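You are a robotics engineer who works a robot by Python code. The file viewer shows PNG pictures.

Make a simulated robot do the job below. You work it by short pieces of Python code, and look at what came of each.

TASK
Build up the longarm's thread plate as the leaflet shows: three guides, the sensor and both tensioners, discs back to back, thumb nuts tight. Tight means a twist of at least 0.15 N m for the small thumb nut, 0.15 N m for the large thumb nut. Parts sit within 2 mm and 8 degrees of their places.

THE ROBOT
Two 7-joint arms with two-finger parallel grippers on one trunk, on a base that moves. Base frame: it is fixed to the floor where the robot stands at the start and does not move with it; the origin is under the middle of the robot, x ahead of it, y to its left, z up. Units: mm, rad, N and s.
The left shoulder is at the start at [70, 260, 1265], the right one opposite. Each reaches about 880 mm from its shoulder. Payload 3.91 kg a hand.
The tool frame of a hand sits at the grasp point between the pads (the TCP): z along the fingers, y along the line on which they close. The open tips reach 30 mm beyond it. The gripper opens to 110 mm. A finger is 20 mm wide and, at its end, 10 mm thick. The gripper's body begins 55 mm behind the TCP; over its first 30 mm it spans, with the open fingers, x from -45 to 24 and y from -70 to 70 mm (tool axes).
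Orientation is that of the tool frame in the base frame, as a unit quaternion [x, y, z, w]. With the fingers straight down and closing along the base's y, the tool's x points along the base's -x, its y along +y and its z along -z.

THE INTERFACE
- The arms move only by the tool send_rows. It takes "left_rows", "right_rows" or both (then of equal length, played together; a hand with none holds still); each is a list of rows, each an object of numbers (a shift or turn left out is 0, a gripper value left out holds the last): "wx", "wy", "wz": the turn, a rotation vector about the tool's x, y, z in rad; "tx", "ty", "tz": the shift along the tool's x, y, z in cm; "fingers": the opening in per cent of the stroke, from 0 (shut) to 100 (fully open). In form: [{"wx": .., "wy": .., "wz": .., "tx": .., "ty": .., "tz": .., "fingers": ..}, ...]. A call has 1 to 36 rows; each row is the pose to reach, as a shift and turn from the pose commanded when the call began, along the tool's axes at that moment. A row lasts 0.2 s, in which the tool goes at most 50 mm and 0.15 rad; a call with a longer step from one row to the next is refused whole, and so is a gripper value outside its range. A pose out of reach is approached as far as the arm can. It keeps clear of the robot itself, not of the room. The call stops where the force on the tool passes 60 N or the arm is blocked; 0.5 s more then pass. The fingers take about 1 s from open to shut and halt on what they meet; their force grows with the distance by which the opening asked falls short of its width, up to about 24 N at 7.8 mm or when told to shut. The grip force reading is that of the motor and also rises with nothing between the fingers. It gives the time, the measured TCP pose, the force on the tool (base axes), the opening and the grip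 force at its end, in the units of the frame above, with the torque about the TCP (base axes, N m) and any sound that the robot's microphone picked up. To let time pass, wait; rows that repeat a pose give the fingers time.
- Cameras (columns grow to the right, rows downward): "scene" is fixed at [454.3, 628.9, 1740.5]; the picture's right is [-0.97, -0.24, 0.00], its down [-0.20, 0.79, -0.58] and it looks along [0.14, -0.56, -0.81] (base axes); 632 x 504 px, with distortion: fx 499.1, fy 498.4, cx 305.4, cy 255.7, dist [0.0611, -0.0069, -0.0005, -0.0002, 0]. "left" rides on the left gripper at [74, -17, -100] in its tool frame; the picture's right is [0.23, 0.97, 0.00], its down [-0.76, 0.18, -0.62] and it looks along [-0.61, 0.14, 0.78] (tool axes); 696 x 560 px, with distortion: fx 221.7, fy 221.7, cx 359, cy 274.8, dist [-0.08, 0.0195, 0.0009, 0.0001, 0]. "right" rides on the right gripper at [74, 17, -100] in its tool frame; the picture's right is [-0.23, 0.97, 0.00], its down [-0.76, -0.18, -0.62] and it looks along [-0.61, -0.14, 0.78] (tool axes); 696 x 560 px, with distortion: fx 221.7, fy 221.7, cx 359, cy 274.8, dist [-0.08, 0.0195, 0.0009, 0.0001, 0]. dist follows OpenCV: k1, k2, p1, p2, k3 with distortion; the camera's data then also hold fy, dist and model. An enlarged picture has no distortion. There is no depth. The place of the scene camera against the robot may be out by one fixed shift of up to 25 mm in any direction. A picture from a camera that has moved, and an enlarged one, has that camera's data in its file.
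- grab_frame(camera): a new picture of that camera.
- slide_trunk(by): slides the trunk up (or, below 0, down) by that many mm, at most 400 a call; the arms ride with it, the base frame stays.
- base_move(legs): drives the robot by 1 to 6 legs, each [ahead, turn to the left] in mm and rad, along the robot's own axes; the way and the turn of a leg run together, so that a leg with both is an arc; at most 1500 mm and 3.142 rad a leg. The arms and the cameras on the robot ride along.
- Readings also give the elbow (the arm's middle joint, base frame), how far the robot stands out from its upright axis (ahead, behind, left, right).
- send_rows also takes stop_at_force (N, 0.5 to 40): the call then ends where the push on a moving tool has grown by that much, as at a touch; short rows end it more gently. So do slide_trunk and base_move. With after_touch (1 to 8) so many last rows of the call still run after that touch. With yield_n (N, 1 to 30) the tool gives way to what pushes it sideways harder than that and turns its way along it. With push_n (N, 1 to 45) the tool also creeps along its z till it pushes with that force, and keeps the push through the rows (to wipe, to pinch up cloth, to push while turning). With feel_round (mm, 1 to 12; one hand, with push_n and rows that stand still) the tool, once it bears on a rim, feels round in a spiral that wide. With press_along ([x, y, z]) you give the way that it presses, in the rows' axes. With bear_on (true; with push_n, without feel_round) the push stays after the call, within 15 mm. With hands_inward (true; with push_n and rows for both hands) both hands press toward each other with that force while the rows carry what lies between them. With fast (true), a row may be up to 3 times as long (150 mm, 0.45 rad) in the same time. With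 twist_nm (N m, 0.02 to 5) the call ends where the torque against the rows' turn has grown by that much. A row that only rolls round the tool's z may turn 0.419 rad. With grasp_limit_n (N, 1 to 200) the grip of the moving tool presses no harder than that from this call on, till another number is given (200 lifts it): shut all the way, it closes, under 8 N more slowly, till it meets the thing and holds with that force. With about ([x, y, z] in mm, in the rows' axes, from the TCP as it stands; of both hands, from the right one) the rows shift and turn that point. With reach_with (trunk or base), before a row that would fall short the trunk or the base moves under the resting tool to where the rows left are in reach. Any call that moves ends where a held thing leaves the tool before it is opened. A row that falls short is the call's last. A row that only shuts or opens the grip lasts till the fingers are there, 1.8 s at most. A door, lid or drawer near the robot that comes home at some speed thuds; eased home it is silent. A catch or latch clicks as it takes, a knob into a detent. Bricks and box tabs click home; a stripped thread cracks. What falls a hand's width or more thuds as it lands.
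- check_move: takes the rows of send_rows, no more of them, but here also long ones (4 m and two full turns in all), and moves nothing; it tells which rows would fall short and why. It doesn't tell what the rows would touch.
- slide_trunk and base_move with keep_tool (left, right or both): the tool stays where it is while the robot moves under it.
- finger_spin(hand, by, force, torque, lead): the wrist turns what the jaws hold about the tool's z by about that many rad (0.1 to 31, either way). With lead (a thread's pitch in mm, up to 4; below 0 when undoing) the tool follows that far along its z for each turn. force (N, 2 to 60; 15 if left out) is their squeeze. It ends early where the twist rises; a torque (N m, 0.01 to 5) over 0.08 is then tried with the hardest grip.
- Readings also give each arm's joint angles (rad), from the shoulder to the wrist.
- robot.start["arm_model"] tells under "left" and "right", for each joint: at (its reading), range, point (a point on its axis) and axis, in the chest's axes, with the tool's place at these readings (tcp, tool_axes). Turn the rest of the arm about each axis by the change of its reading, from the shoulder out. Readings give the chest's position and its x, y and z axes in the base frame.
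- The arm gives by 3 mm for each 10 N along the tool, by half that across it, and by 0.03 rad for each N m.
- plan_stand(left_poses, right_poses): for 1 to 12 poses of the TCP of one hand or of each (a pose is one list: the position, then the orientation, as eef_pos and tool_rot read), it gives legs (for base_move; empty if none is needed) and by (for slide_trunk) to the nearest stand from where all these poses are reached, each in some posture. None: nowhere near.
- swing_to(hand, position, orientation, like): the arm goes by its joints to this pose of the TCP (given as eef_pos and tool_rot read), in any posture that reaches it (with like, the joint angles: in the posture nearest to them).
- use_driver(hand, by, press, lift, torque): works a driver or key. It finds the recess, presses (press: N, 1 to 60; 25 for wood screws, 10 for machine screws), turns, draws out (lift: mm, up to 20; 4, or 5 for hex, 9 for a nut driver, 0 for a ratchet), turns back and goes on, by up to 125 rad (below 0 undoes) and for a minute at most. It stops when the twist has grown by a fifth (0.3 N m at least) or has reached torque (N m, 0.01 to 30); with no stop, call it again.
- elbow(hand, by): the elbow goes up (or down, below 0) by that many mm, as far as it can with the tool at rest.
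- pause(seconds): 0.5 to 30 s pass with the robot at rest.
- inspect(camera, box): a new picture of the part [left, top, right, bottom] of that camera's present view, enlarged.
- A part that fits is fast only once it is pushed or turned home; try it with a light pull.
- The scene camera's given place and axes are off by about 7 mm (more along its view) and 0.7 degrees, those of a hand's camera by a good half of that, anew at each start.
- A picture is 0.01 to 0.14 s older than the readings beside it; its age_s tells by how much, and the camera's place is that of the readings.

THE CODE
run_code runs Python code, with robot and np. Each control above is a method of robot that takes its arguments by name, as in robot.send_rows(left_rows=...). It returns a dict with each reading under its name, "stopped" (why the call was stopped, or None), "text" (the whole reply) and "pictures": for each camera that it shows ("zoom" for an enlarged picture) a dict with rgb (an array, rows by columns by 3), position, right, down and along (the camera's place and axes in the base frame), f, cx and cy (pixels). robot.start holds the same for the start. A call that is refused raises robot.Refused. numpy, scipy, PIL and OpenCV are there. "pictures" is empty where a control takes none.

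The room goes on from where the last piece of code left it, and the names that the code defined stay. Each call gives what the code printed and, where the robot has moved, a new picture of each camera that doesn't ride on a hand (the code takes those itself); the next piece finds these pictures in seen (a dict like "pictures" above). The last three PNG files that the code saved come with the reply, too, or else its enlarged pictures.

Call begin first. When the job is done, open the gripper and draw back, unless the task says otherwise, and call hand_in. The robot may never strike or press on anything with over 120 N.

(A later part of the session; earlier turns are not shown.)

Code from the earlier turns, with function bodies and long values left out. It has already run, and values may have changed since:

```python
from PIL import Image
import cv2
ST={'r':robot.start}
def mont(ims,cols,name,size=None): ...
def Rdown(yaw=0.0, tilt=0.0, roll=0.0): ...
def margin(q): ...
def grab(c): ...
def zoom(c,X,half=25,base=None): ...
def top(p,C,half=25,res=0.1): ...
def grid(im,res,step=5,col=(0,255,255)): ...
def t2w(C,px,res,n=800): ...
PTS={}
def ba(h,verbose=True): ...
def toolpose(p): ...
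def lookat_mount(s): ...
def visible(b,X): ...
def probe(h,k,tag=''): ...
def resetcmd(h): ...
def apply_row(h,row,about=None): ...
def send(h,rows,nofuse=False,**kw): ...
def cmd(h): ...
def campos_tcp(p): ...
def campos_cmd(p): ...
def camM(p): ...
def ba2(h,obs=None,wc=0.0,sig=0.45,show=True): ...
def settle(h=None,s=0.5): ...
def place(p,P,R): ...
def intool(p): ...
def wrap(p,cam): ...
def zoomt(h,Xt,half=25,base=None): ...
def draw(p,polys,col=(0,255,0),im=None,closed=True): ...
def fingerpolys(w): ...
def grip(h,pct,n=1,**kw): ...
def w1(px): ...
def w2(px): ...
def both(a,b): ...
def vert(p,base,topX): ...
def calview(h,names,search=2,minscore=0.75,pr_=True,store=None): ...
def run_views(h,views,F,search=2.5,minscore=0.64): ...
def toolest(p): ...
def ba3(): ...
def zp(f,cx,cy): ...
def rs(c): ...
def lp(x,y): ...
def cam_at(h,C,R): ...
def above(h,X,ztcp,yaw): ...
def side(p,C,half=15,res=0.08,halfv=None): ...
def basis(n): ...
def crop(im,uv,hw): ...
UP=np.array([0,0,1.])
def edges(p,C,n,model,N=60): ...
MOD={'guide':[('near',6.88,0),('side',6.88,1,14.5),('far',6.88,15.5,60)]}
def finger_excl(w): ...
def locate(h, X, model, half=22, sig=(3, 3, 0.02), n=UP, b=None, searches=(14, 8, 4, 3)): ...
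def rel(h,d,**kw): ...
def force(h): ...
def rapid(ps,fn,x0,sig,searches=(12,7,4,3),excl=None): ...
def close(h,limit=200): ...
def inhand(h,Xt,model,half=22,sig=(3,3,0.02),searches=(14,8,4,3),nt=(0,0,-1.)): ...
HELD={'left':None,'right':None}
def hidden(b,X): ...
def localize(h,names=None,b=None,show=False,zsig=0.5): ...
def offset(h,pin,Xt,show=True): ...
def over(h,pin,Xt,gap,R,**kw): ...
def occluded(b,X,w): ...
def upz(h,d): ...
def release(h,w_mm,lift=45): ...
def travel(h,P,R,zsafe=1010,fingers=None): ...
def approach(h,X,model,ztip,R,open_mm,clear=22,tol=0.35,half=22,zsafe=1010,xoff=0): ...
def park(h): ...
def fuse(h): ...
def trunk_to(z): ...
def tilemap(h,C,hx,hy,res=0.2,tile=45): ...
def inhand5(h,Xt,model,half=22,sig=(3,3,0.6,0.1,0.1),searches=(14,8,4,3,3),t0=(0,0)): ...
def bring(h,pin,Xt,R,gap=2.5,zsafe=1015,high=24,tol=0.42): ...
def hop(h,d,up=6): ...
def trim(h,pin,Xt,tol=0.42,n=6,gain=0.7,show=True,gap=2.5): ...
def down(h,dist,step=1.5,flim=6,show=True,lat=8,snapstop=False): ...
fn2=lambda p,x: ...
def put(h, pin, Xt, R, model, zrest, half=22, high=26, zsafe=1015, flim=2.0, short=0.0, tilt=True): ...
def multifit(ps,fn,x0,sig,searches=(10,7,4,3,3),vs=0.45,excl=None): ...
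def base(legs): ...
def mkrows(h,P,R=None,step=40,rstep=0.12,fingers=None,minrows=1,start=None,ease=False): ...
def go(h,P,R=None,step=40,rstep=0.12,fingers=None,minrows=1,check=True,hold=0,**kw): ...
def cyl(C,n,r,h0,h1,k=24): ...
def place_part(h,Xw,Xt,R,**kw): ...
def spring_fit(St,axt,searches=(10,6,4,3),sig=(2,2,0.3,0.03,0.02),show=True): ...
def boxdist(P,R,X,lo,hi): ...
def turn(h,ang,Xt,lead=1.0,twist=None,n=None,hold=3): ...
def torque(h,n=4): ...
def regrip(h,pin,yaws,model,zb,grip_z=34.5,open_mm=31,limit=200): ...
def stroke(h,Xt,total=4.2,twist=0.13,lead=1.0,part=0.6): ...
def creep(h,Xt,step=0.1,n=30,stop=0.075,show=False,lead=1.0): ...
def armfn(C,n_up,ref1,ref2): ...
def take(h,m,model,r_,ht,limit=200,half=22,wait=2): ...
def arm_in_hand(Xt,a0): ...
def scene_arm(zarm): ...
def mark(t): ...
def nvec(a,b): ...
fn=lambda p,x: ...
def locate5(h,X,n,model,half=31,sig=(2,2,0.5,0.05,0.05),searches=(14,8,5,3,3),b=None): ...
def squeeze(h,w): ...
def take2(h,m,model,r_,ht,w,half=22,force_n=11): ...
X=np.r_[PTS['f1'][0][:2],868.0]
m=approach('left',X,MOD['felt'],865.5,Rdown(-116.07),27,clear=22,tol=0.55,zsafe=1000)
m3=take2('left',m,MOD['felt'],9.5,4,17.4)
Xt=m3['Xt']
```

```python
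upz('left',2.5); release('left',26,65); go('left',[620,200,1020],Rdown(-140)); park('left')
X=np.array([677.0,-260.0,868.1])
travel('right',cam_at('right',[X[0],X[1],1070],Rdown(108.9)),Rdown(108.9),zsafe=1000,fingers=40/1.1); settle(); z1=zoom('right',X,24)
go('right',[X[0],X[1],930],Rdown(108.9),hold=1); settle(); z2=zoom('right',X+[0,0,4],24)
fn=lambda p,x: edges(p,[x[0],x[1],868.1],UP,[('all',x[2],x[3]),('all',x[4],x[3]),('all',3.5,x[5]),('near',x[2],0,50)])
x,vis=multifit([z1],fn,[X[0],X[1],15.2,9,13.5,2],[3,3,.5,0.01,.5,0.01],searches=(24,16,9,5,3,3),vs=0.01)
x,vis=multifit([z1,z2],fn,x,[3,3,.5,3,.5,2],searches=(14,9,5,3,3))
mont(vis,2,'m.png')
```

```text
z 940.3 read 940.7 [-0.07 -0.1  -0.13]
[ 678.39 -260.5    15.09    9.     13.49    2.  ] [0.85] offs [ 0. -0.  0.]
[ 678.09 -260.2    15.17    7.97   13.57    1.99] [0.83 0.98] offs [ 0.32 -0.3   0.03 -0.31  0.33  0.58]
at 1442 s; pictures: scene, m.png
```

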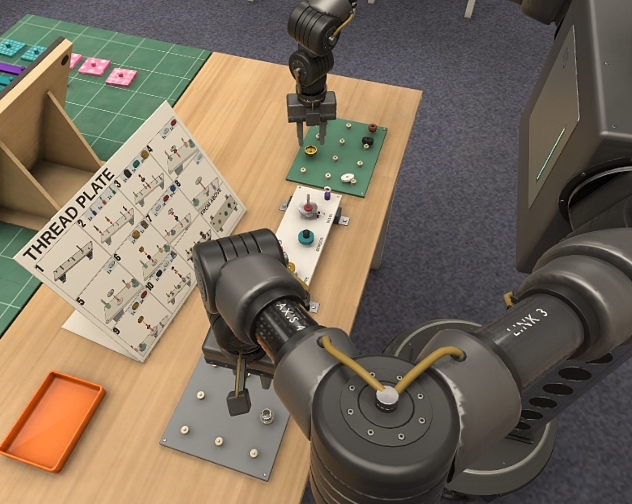

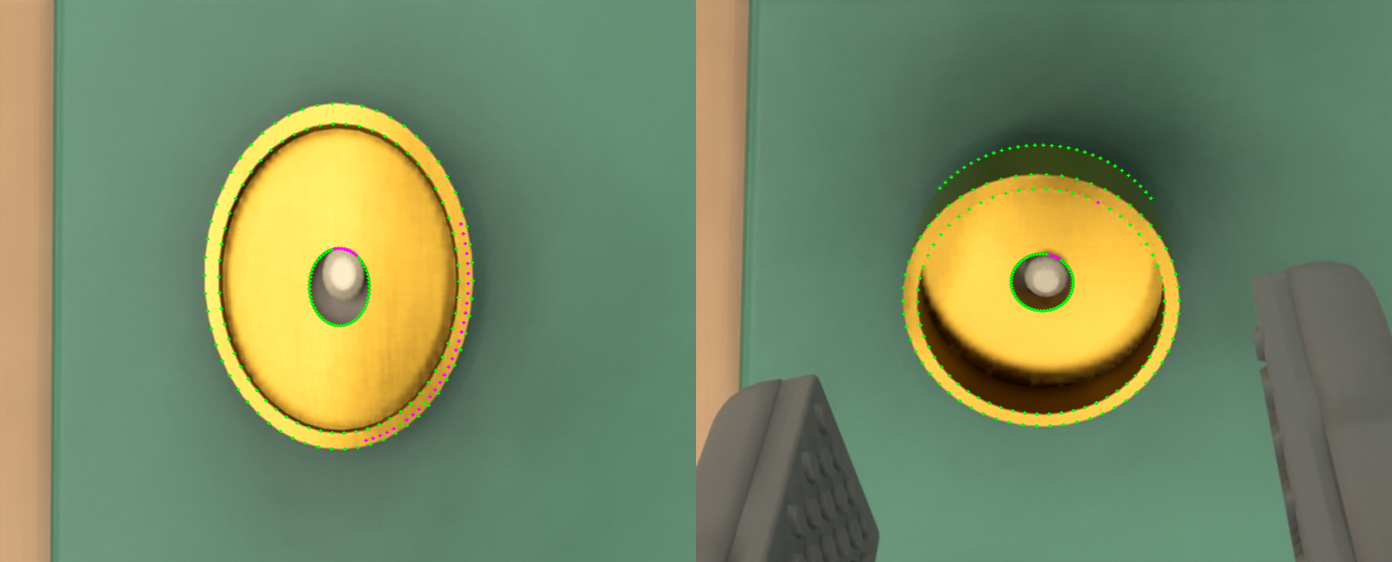

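```python
MOD['cup']=[('all',15.13,8),('all',13.53,8),('all',3.5,2),('near',15.13,0,50)]
X=np.array([678.1,-260.2,868.1])
m=approach('right',X,MOD['cup'],868.6,Rdown(108.9),39,clear=24,tol=0.55,zsafe=920,half=25)
m3=take2('right',m,MOD['cup'],15.2,8,27.8,half=25); Xt=m3['Xt']
mont([m['vis'],m3['vis']],2,'m0.png')
go('right',[660,-230,960],Rdown(135),step=12); go('right',[635,-150,998],Rdown(170),step=12)
zb=put('right','main',Xt,Rdown(180),MOD['cup'],910.0,half=25,high=16,zsafe=996)
```

```text
hover [ 678.18 -258.72  868.1 ] [-1.45 -0.68 55.32] 0.79
  low [ 678.38 -259.34  868.11] [ 0.5   0.18 30.83] 0.54 [-0.08 -0.09  0.21]
  width 29.2 force 7.3 F [-0.18  0.01  0.4 ]
  width 29.0 force 15.6 F [-0.37 -0.31  0.56]
  gripped [ 1.16 -0.2  30.83] 0.55
  in hand [ 1.75 -0.12 29.9 ] tilt deg [0.53 0.04] [0.96]
  lifted 28.3
  loc ['s1', 's2', 's3', 's4'] shift [-0.18 -0.11 -0.21 -0.22  0.03 -0.17] res [0.01 0.42 0.3  0.44]
  pin top - part bottom [  0.48   0.37 -15.24]
  trim [-0.36 -0.39 -3.01] ['s1', 's2', 's3']
  trim [ 0.16 -0.57 -2.88] ['s1', 's2', 's3']
  trim [ 0.42 -0.06 -2.3 ] ['s1', 's2', 's3']
  in hand [ 1.91 -0.12 29.68] tilt deg [ 0.2  -0.09] [0.77]
   z 976.7 read 977.4 [-0.2  -0.33  0.27] 28.3
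   z 965.4 read 966.1 [ 0.03 -0.29  1.37] 28.3
   z 954.1 read 953.8 [-1.11  0.59 -0.02] 28.3
   z 948.5 read 949.2 [-1.08 -0.14 -0.05] 28.3
   z 945.7 read 945.8 [-1.05  1.24 -0.31] 28.3
   z 942.8 read 944.3 [-0.55  0.38  0.08] 28.3
   z 941.8 read 942.0 [-0.86  1.27  0.14] 28.3
   z 940.8 read 942.0 [-1.23  1.94  0.57] 28.3
   z 939.8 read 940.3 [-1.45  2.21  0.49] 28.3
   z 938.8 read 940.2 [-1.13  2.09  2.86] 28.3
  part bottom at 910.4943939451132 want 910.0 lateral [0.66 0.4 ]
  in hand [ 1.97 -0.06 29.63] tilt deg [ 0.09 -0.32] [0.78]
at 1485 s; pictures: scene, m0.png, m.png
```

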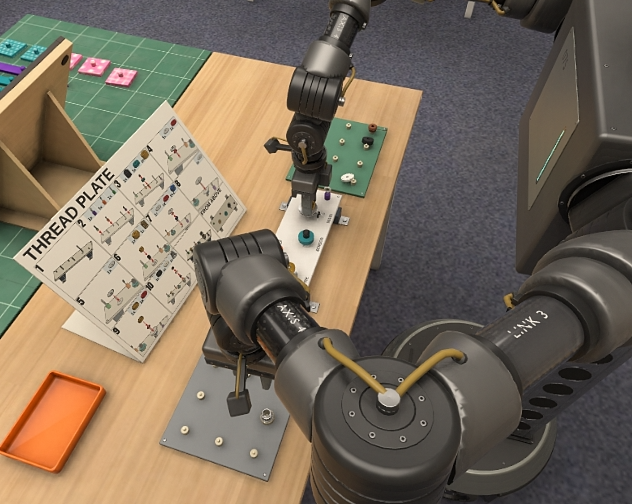

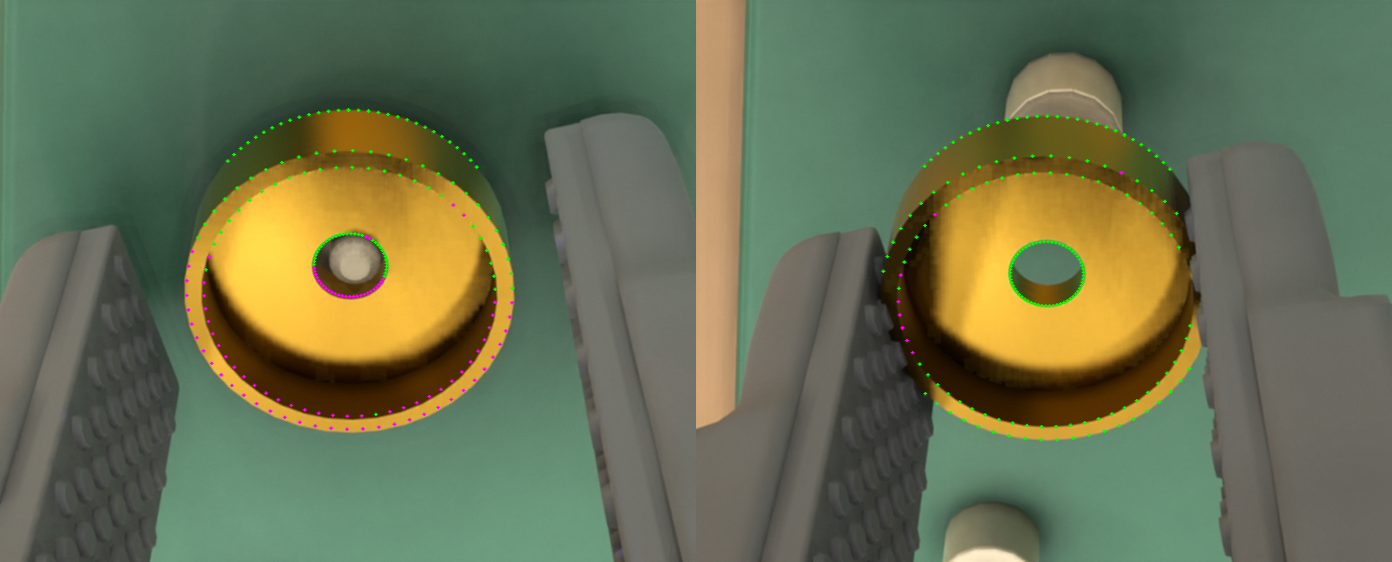

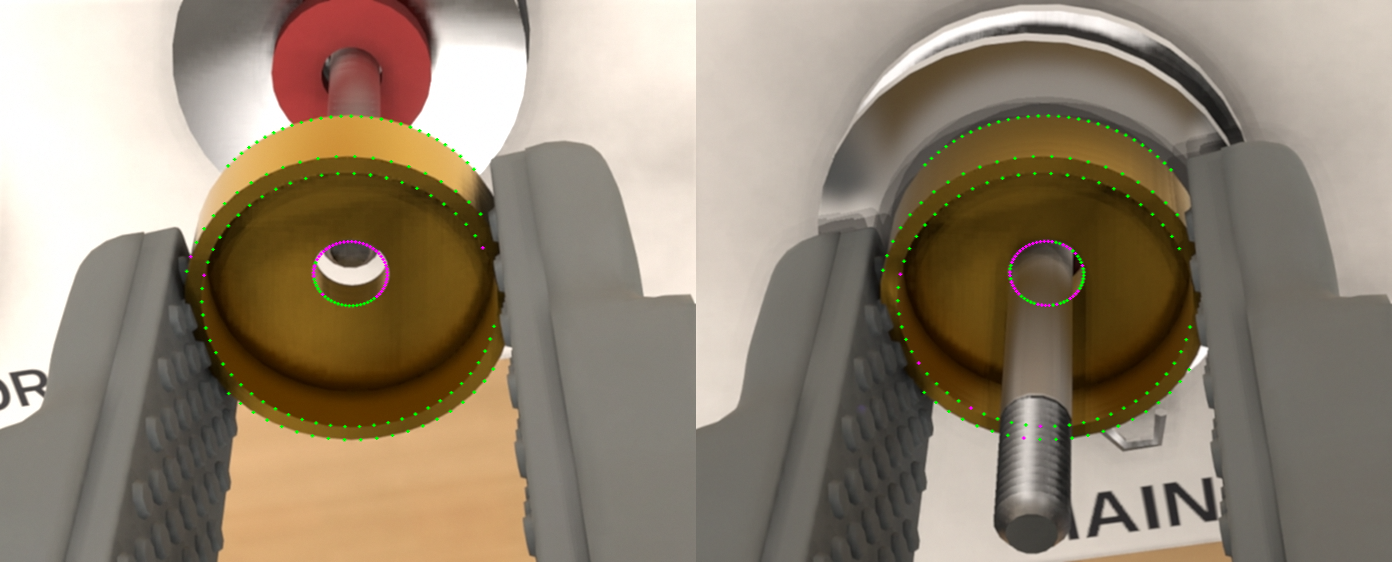

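```python
upz('right',1.2); release('right',39,62); park('right')
X=np.array([592.3,404.0,868.])
travel('left',cam_at('left',[X[0],X[1],1070],Rdown(-90)),Rdown(-90),zsafe=1000,fingers=100); settle(); zc1=zoom('left',X+[0,0,10],20)
go('left',[X[0]+10,X[1]+70,935],Rdown(-90,-45),hold=1); settle(); zc2=zoom('left',X+[0,0,8],22); print(zc2['position'])
mont([grid(top(zc1,X,18,0.05),0.05,2),grid(side(zc2,X+[0,0,8],20,0.0556),0.0556,2)],2,'m.png')
```

```text
z 940.0 read 940.2 [-1.49  2.58  0.91]
[587.04 593.14 954.98]
at 1498 s; pictures: scene, m.png
```

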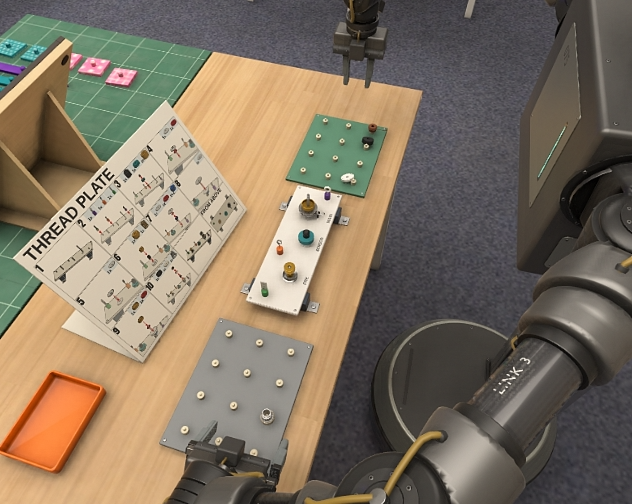

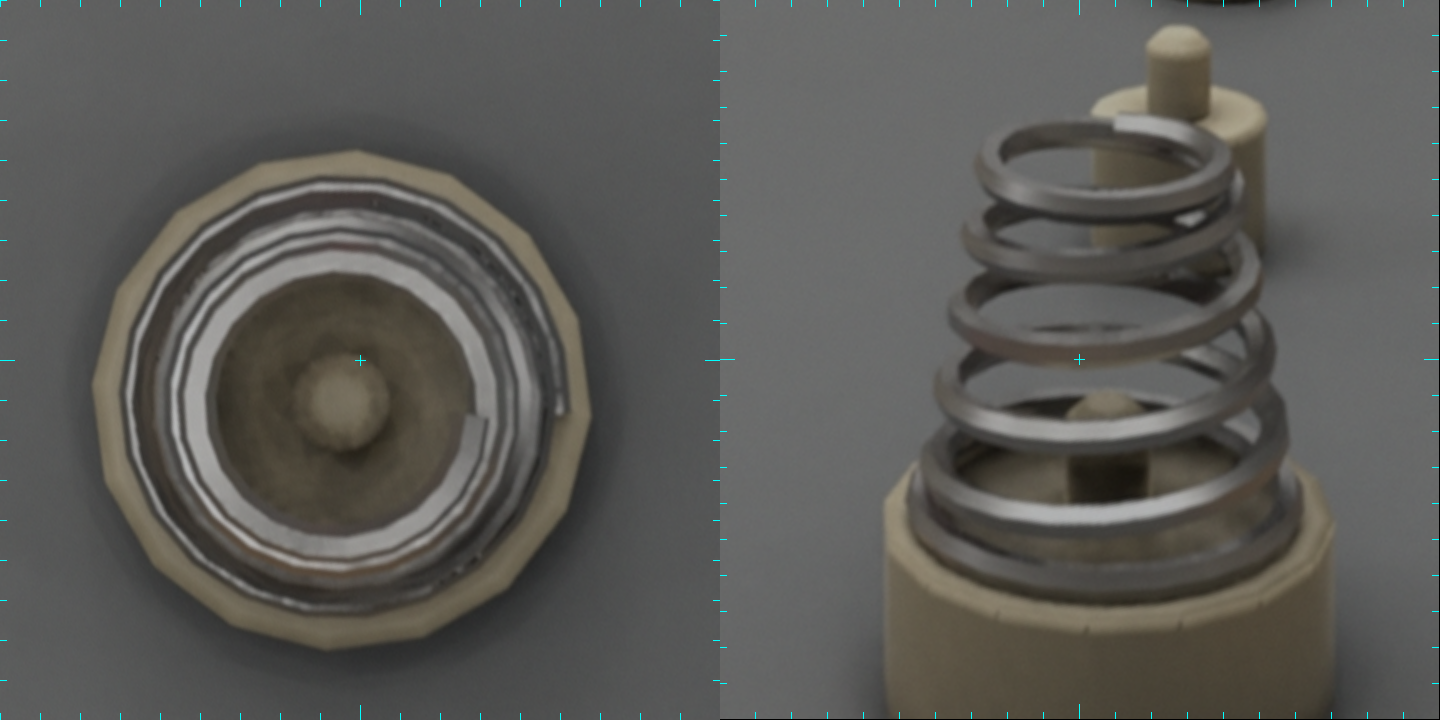

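```python
MOD['cone']=[('near',11.1,0.6,70),('far',7.0,18.9,100)]
X=np.array([590.4,404.8,868.0])
go('left',[X[0],X[1]+30,970],Rdown(-100,-10),fingers=31/1.1)
m=approach('left',X,MOD['cone'],868.8,Rdown(-116),31,clear=28,tol=0.55,zsafe=950,half=24)
w=squeeze('left',20.0)
m1=inhand5('left',m['Xt'],MOD['cone'],half=24,searches=(8,5,3,3),sig=(3,3,0.2,0.05,0.05))
mont([m['vis'],m1['vis']],2,'m.png')
```

```text
hover [590.34 405.3  868.  ] [ 0.06 -0.3  59.16] 0.65
  low [590.77 405.82 868.  ] [ 0.84 -0.37 30.82] 0.68 [0.19 0.15 0.2 ]
  low [590.68 405.98 868.  ] [ 0.78 -0.47 30.76] 0.55 [-0.02 -0.57 -0.23]
  low [590.83 404.88 868.  ] [-1.47  1.5  30.98] 0.77 [ 0.21  0.05 -0.7 ]
  low [590.04 405.49 868.  ] [-0.55 -0.64 30.05] 0.57 [-0.14 -0.08 -0.14]
  width 20.7 force 2.4 F [-0.2  -0.06 -0.04]
  in hand [-0.73 -0.14 30.04] tilt deg [-0.48 -0.31] [0.85]
at 1510 s; pictures: scene, m.png
```

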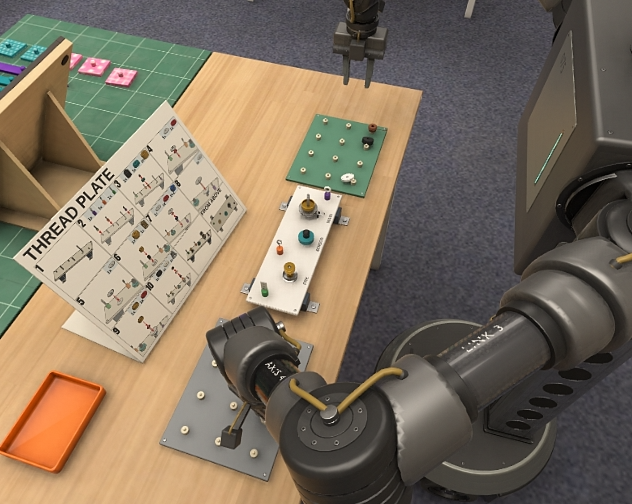

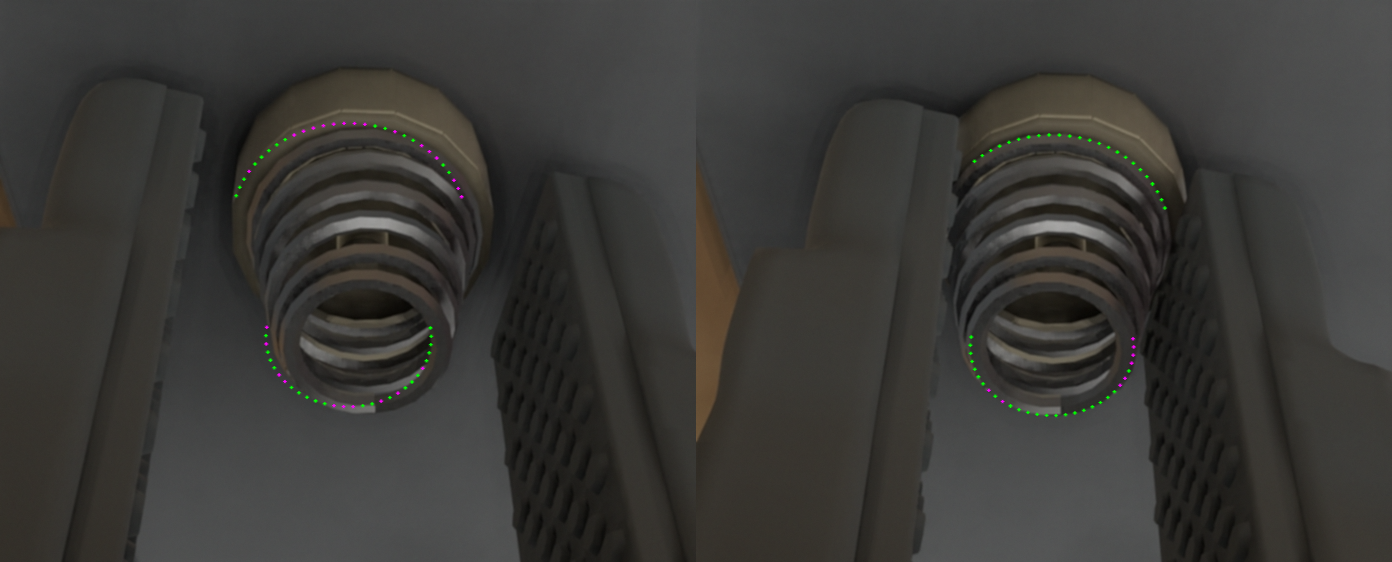

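```python
w=squeeze('left',16.9); Xt=m1['Xt']; HELD['left']=(Xt,11,20)
rel('left',[0,0,3],step=1.5)
for i in range(2):
    settle(s=3); m3=inhand5('left',Xt,MOD['cone'],half=24,searches=(8,5,3,3),sig=(3,3,0.3,0.05,0.05)); print(ST['r']['left_grip_width'],ST['r']['left_finger_force'])
v0=m3['vis']
rel('left',[0,0,14],step=3); settle(s=2)
m3=inhand5('left',Xt,MOD['cone'],half=24,searches=(8,5,3,3),sig=(3,3,0.3,0.05,0.05)); print(ST['r']['left_grip_width'])
mont([v0,m3['vis']],2,'m.png')
```

```text
width 20.5 force 11.0 F [ 0.14 -0.11 -0.02]
  in hand [-0.68 -0.14 30.02] tilt deg [-0.65 -0.35] [0.83]
20.5 10.8
  in hand [-0.69 -0.13 30.04] tilt deg [-0.65 -0.41] [0.85]
20.5 10.2
  in hand [-0.7  -0.18 30.03] tilt deg [-0.62 -0.16] [0.83]
20.5
at 1522 s; pictures: scene, m.png
```

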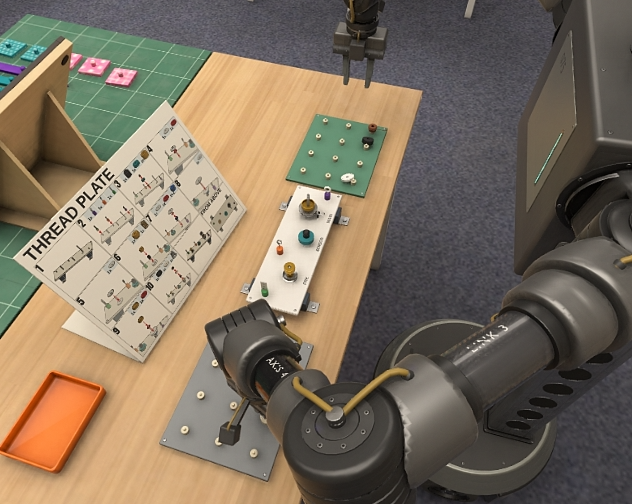

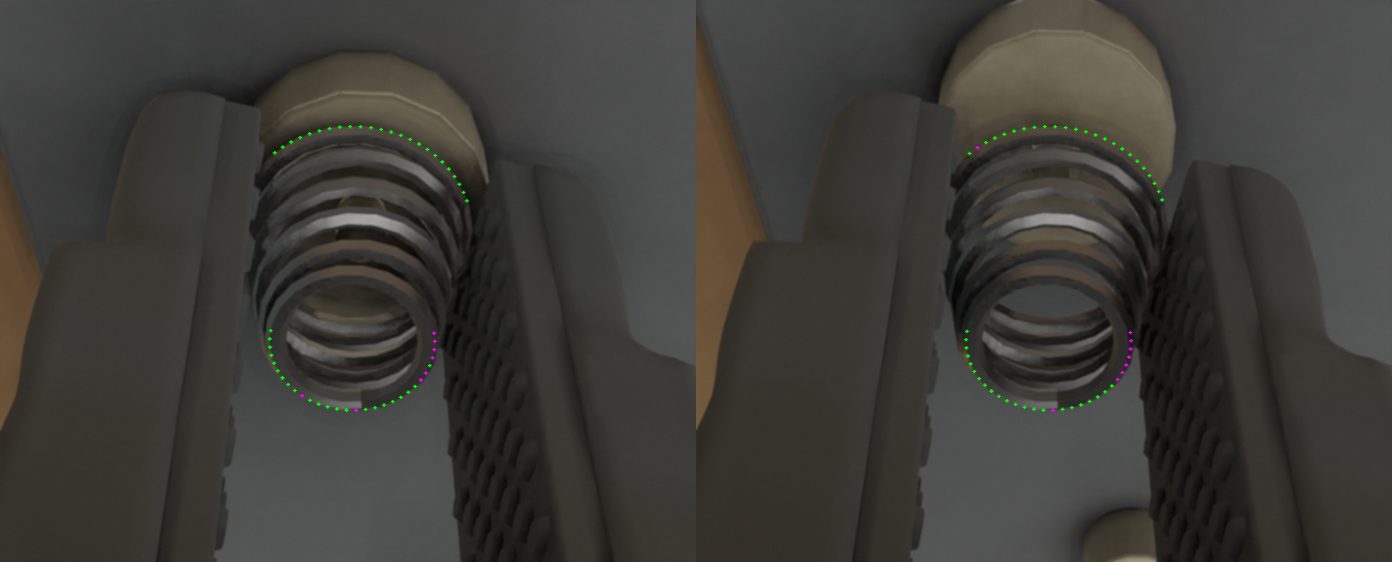

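```python
Xt=m3['Xt']
go('left',[630,330,975],Rdown(-140),step=12); go('left',[632,80,1000],Rdown(-180),step=12)
zb=put('left','main',Xt,Rdown(-180),MOD['cone'],912.4,half=24,high=16,zsafe=996,short=7.0,tilt=False,flim=1.5)
```

```text
loc ['s1', 's4'] shift [-1.21  0.6   0.44  0.23  0.31 -0.16] res [0.55 0.51]
  pin top - part bottom [  0.78  -0.49 -15.73]
  trim [-0.43  0.21 -2.81] ['s1', 's4']
  trim [-0.59  0.21 -2.56] ['s1', 's4']
  trim [ 0.48  0.63 -2.74] ['s1', 's4']
  trim [ 0.15  0.13 -2.07] ['s1', 's4']
   z 977.1 read 977.0 [-0.2   0.26  0.16] 20.5
   z 952.6 read 953.5 [ 0.44  0.17 -0.02] 20.5
   z 949.6 read 949.2 [-0.31  0.01  0.19] 20.5
  part bottom at 919.6979146977842 want 912.4 lateral [-0.11 -0.01]
at 1558 s; pictures: scene, m.png
```

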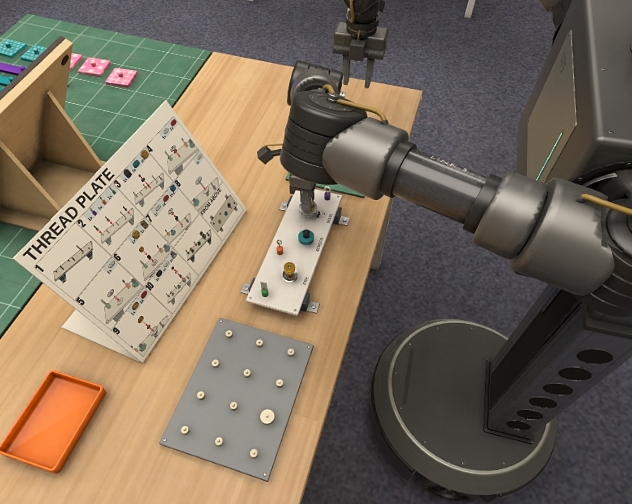

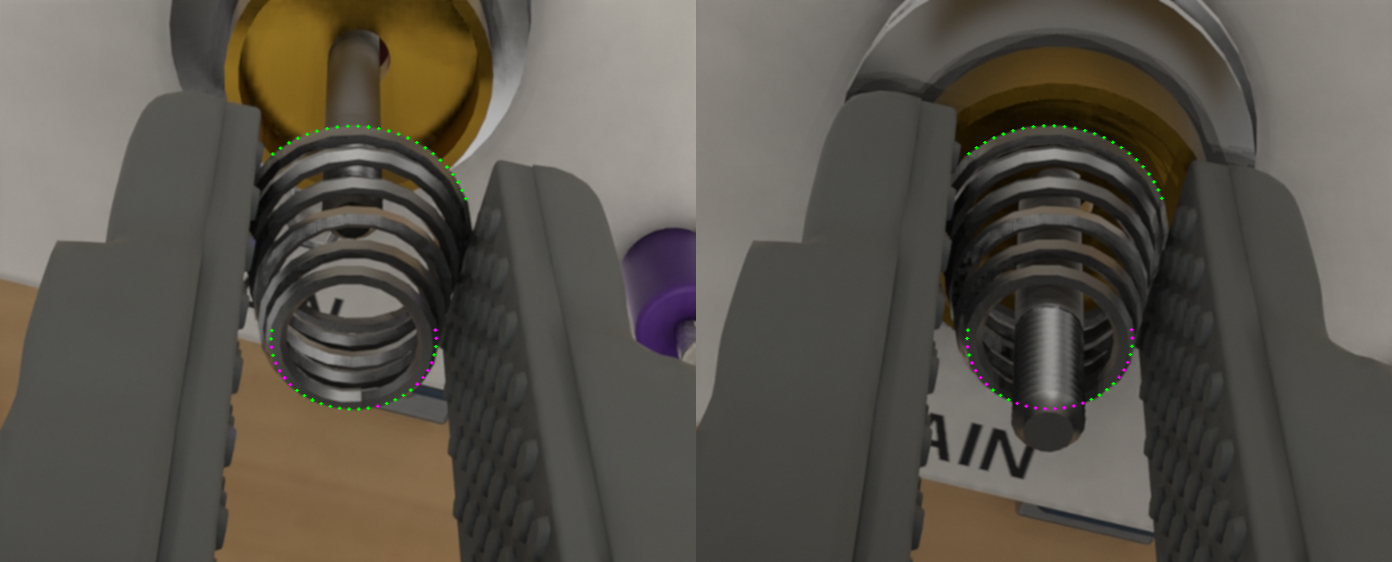

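```python
release('left',29,58)
XM=PTS['main'][0]
go('left',cam_at('left',[XM[0],XM[1],1105],Rdown(-180)),Rdown(-180),fingers=100,hold=1); settle(); L=localize('left',show=True); zt=place(zoom('left',XM-[0,0,25],26,L['b']),L['P'],L['R'])
go('left',[625,100,1010],Rdown(-100)); go('left',[610,70,985],Rdown(-90,-40),hold=1); settle(); zs=zoom('left',XM-[0,0,30],36); print(zs['position'])
im=top(zt,np.r_[XM[:2],931],22,0.06); n=im.shape[0]
for r_ in(7,): cv2.circle(im,(n//2,n//2),int(r_/0.06),(0,255,0),1)
mont([grid(im,0.06,2),grid(side(zs,XM-[0,0,31],36,0.098),0.098,5)],2,'m.png')
```

```text
loc ['main', 's1', 's2'] shift [-0.1  -0.22  0.34 -0.16  0.12 -0.06] res [0.57 0.4  0.57]
[ 593.35  187.32 1015.52]
at 1567 s; pictures: scene, m.png
```

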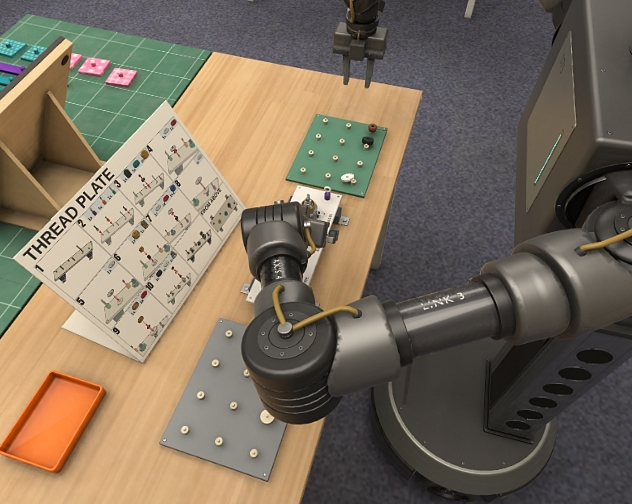

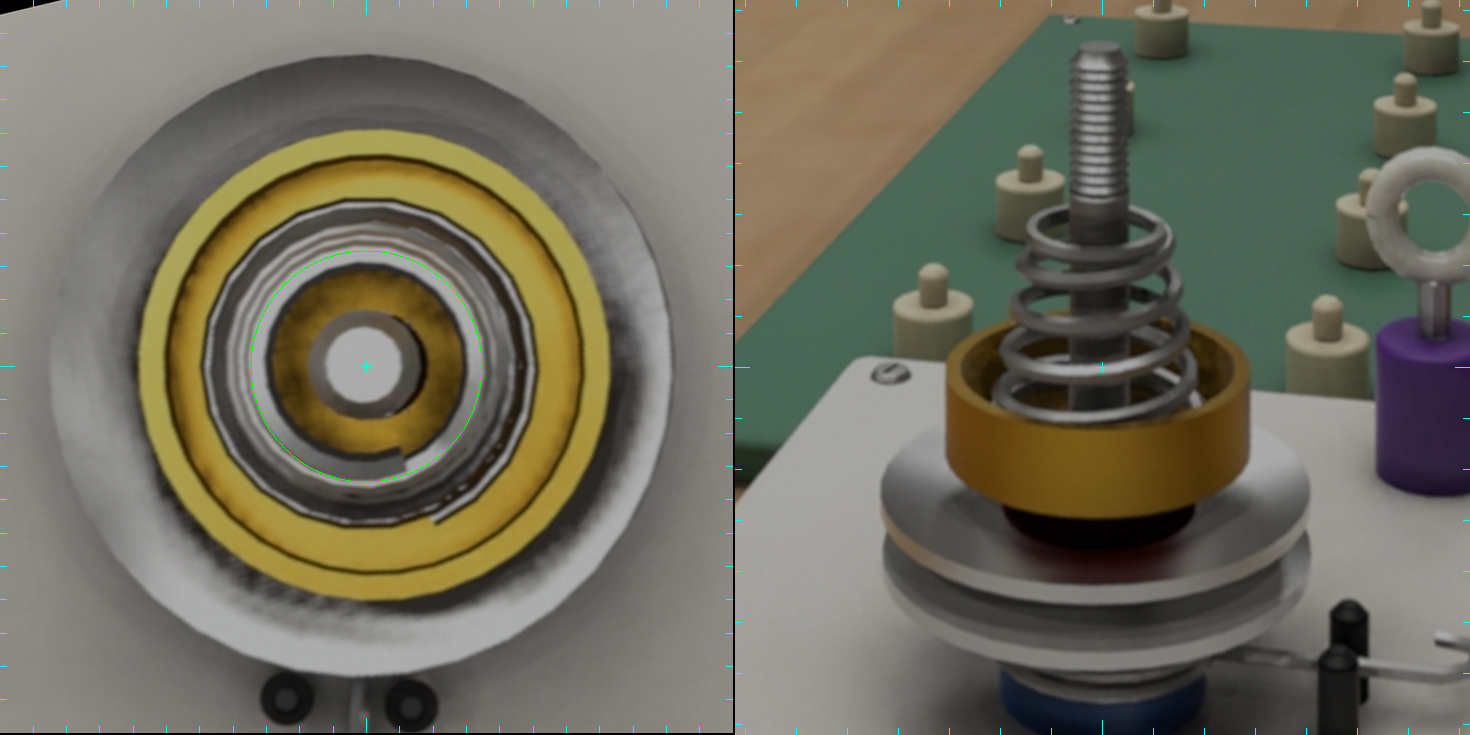

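```python
go('left',[615,200,1030],Rdown(-90)); park('left')
X=np.array([571,-201,866.]); XN=np.array([545,-336,868.])
travel('right',cam_at('right',[X[0],X[1],1060],Rdown(90)),Rdown(90),zsafe=1010,fingers=100); settle(); zd1=zoom('right',X,26)
go('right',cam_at('right',[XN[0],XN[1],1060],Rdown(90)),Rdown(90),hold=1); settle(); zn1=zoom('right',XN,24)
go('right',[585,-275,985],Rdown(150)); go('right',[600,-275,930],Rdown(150,-38),hold=1); settle(); zd2=zoom('right',X,26); zn2=zoom('right',XN,24); print(zd2['position'])
mont([grid(top(zd1,X,26,0.09),0.09,5),zd2['rgb'][::-1,::-1],grid(top(zn1,XN,26,0.09),0.09,5),zn2['rgb'][::-1,::-1]],2,'m.png')
```

```text
[ 693.32 -351.73  963.76]
at 1580 s; pictures: scene, m.png
```

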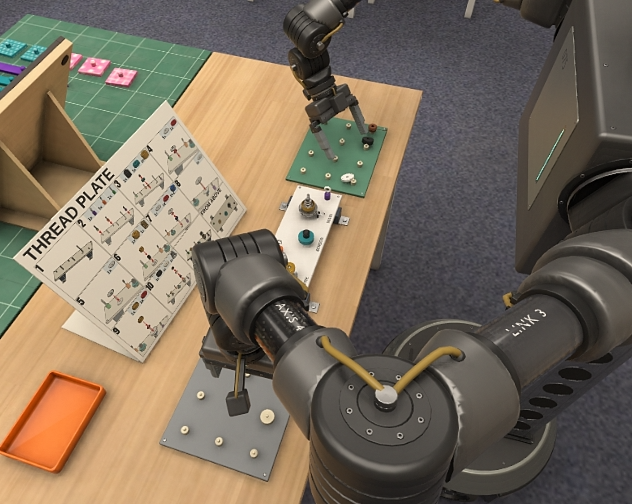

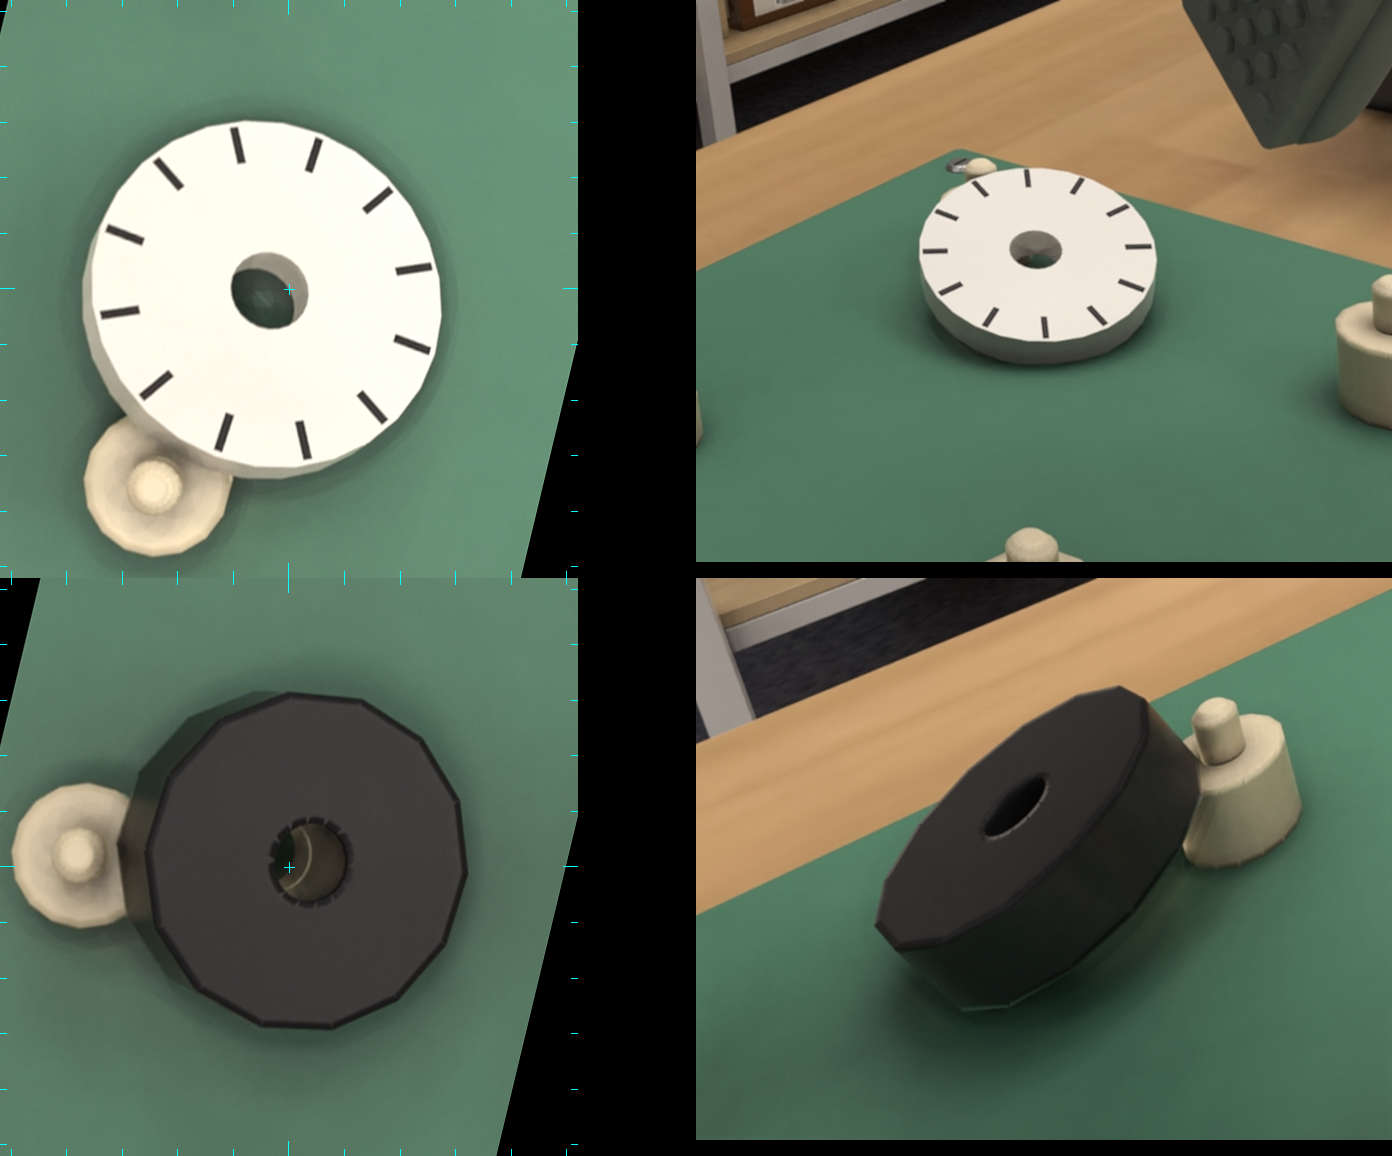

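```python
fn=lambda p,x: edges(p,x[:3],nvec(x[3],x[4]),[('all',x[5],0),('all',3.5,0),('near',x[5],-x[6],50)])
x,vis=multifit([zd1],fn,[570.2,-199.2,866.5,0.27,-0.2,16.2,4],[3,3,0.1,0.2,0.2,0.5,1],searches=(16,10,6,4,3),vs=0.01)
x,vis1=multifit([zd1,zd2],fn,x,[3,3,3,0.1,0.1,0.5,2],searches=(20,14,9,6,4,3))
XD=x[:3]; nD=nvec(x[3],x[4]); rD,tD=x[5:7]; print(XD,nD,np.degrees(np.arccos(nD[2])),np.degrees(np.arctan2(nD[1],nD[0])),'lowest',XD[2]-tD*nD[2]-rD*np.hypot(*nD[:2]))
fn=lambda p,x: edges(p,x[:3],nvec(x[3],x[4]),[('all',x[5],0),('all',3.5,0),('near',x[5],-x[6],60)])
x,vis=multifit([zn1],fn,[545.5,-337.6,873,0.03,-0.3,14.6,10],[3,3,0.1,0.2,0.2,0.5,1],searches=(16,10,6,4,3),vs=0.01)
x,vis2=multifit([zn1,zn2],fn,x,[3,3,3,0.1,0.1,0.5,2],searches=(24,16,10,6,4,3))
XN=x[:3]; nN=nvec(x[3],x[4]); rN,tN=x[5:7]; print(XN,nN,np.degrees(np.arccos(nN[2])),np.degrees(np.arctan2(nN[1],nN[0])),'lowest',XN[2]-tN*nN[2]-rN*np.hypot(*nN[:2]))
mont(vis1+vis2,2,'m.png')
```

```text
[ 570.86 -199.29  866.51    0.3    -0.27   16.18    5.  ] [0.97] offs [ 0. -0.  0.]
[ 570.8  -199.41  868.86    0.3    -0.27   16.      4.89] [0.97 0.95] offs [ 0.06  0.1  -0.02 -0.06 -0.1   0.08]
[ 570.8  -199.41  868.86] [ 0.28 -0.25  0.93] 22.166078321824642 -42.28885562578254 lowest 858.2970793330751
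[ 545.38 -337.97  873.     -0.09   -0.35   14.82    9.63] [0.77] offs [-0. -0. -0.]
[ 545.23 -337.94  874.11   -0.1    -0.34   14.72    9.88] [0.77 0.65] offs [ 0.11 -0.02 -0.19 -0.12  0.03  0.21]
[ 545.23 -337.94  874.11] [-0.09 -0.32  0.94] 19.672991121598415 -106.34839051394104 lowest 859.8535485390198
at 1580 s; pictures: m.png
```

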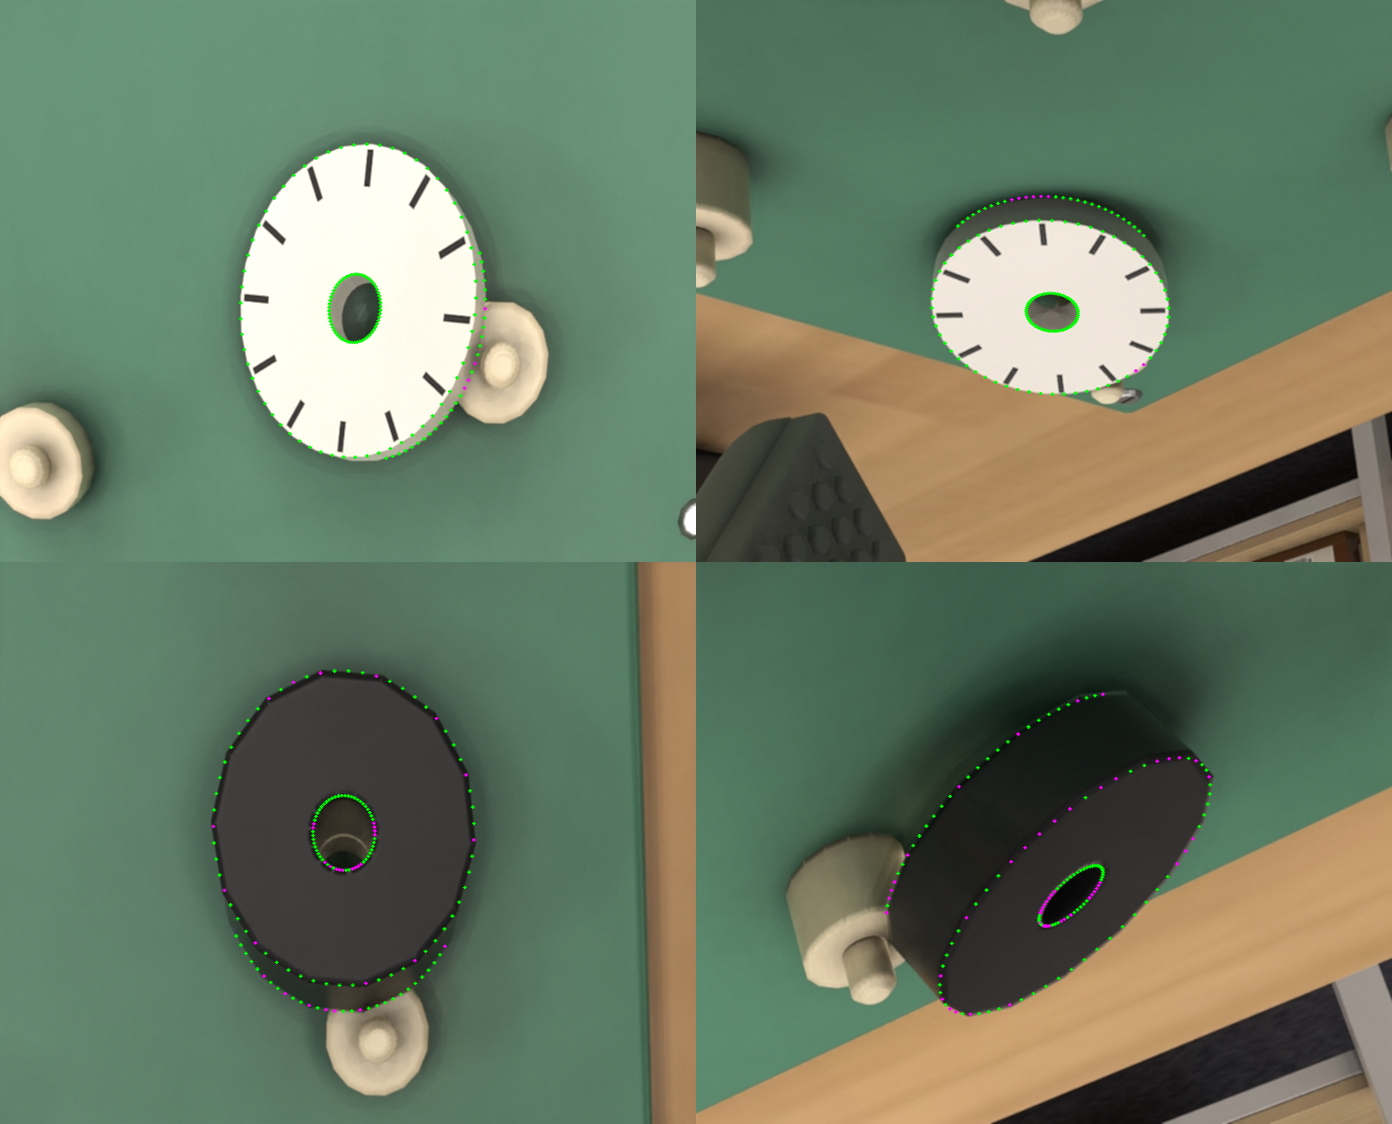

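```python
MOD['dial']=[('all',16.0,5),('all',3.5,5),('near',16.0,0.1,50)]
def lean_approach(h,XB,n,model,tip_h,open_mm,half=26,clear=28,tol=0.5,flip=False):
    # XB: centre of the underside; tips end at height tip_h along n
    az=np.degrees(np.arctan2(n[1],n[0])); tl=np.degrees(np.arccos(n[2]))
    R=Rdown(az+180,-tl) if not flip else Rdown(az,tl)
    P=XB+n*(tip_h+30)
    go(h,P+n*70,R,fingers=open_mm/1.1); go(h,P+n*clear,R,step=15); settle()
    m=locate5(h,XB,n,model,half=half); d=R.apply([m['Xt'][0],m['Xt'][1],0]); rel(h,d)
    r=go(h,cmd(h)[0]-n*clear,R,step=7,stop_at_force=3,check=False); settle()
    if r['stopped']: raise RuntimeError('touched')
    for i in range(3):
        m=locate5(h,m['X'],m['n'],model,half=half,sig=(2,2,1,0.05,0.05)); e=m['Xt']-[0,0,30+tip_h]
        if np.hypot(e[0]*0.6,e[1])<tol or i==2: break
        hop(h,R.apply([e[0]*0.7,e[1]*0.7,0]),up=3)
    print('  force',force(h)); return m,R
go('right',[600,-270,975],Rdown(145,-25))
m,RDl=lean_approach('right',XD-5*nD,nD,MOD['dial'],-0.8,41)
w=squeeze('right',28.6)
m1=inhand5('right',m['Xt'],MOD['dial'],half=26,searches=(10,6,4,3))
mont([m['vis'],m1['vis']],2,'m.png')
```

```text
seen [ 569.83 -198.87  863.56] [ 0.28 -0.25  0.93] tool [ 0.55  0.86 57.11] [-0.01  0.   -1.  ] [0.99]
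  seen [ 569.09 -198.16  863.61] [ 0.28 -0.25  0.93] tool [-0.03 -0.44 29.69] [-0.01 -0.   -1.  ] [0.96]
  force [-0.28  0.04  0.34]
  width 29.3 force 2.4 F [-0.11 -0.07  0.41]
  in hand [ 0.38  0.12 29.43] tilt deg [-0.54 -0.25] [0.97]
at 1589 s; pictures: scene, m.png
```

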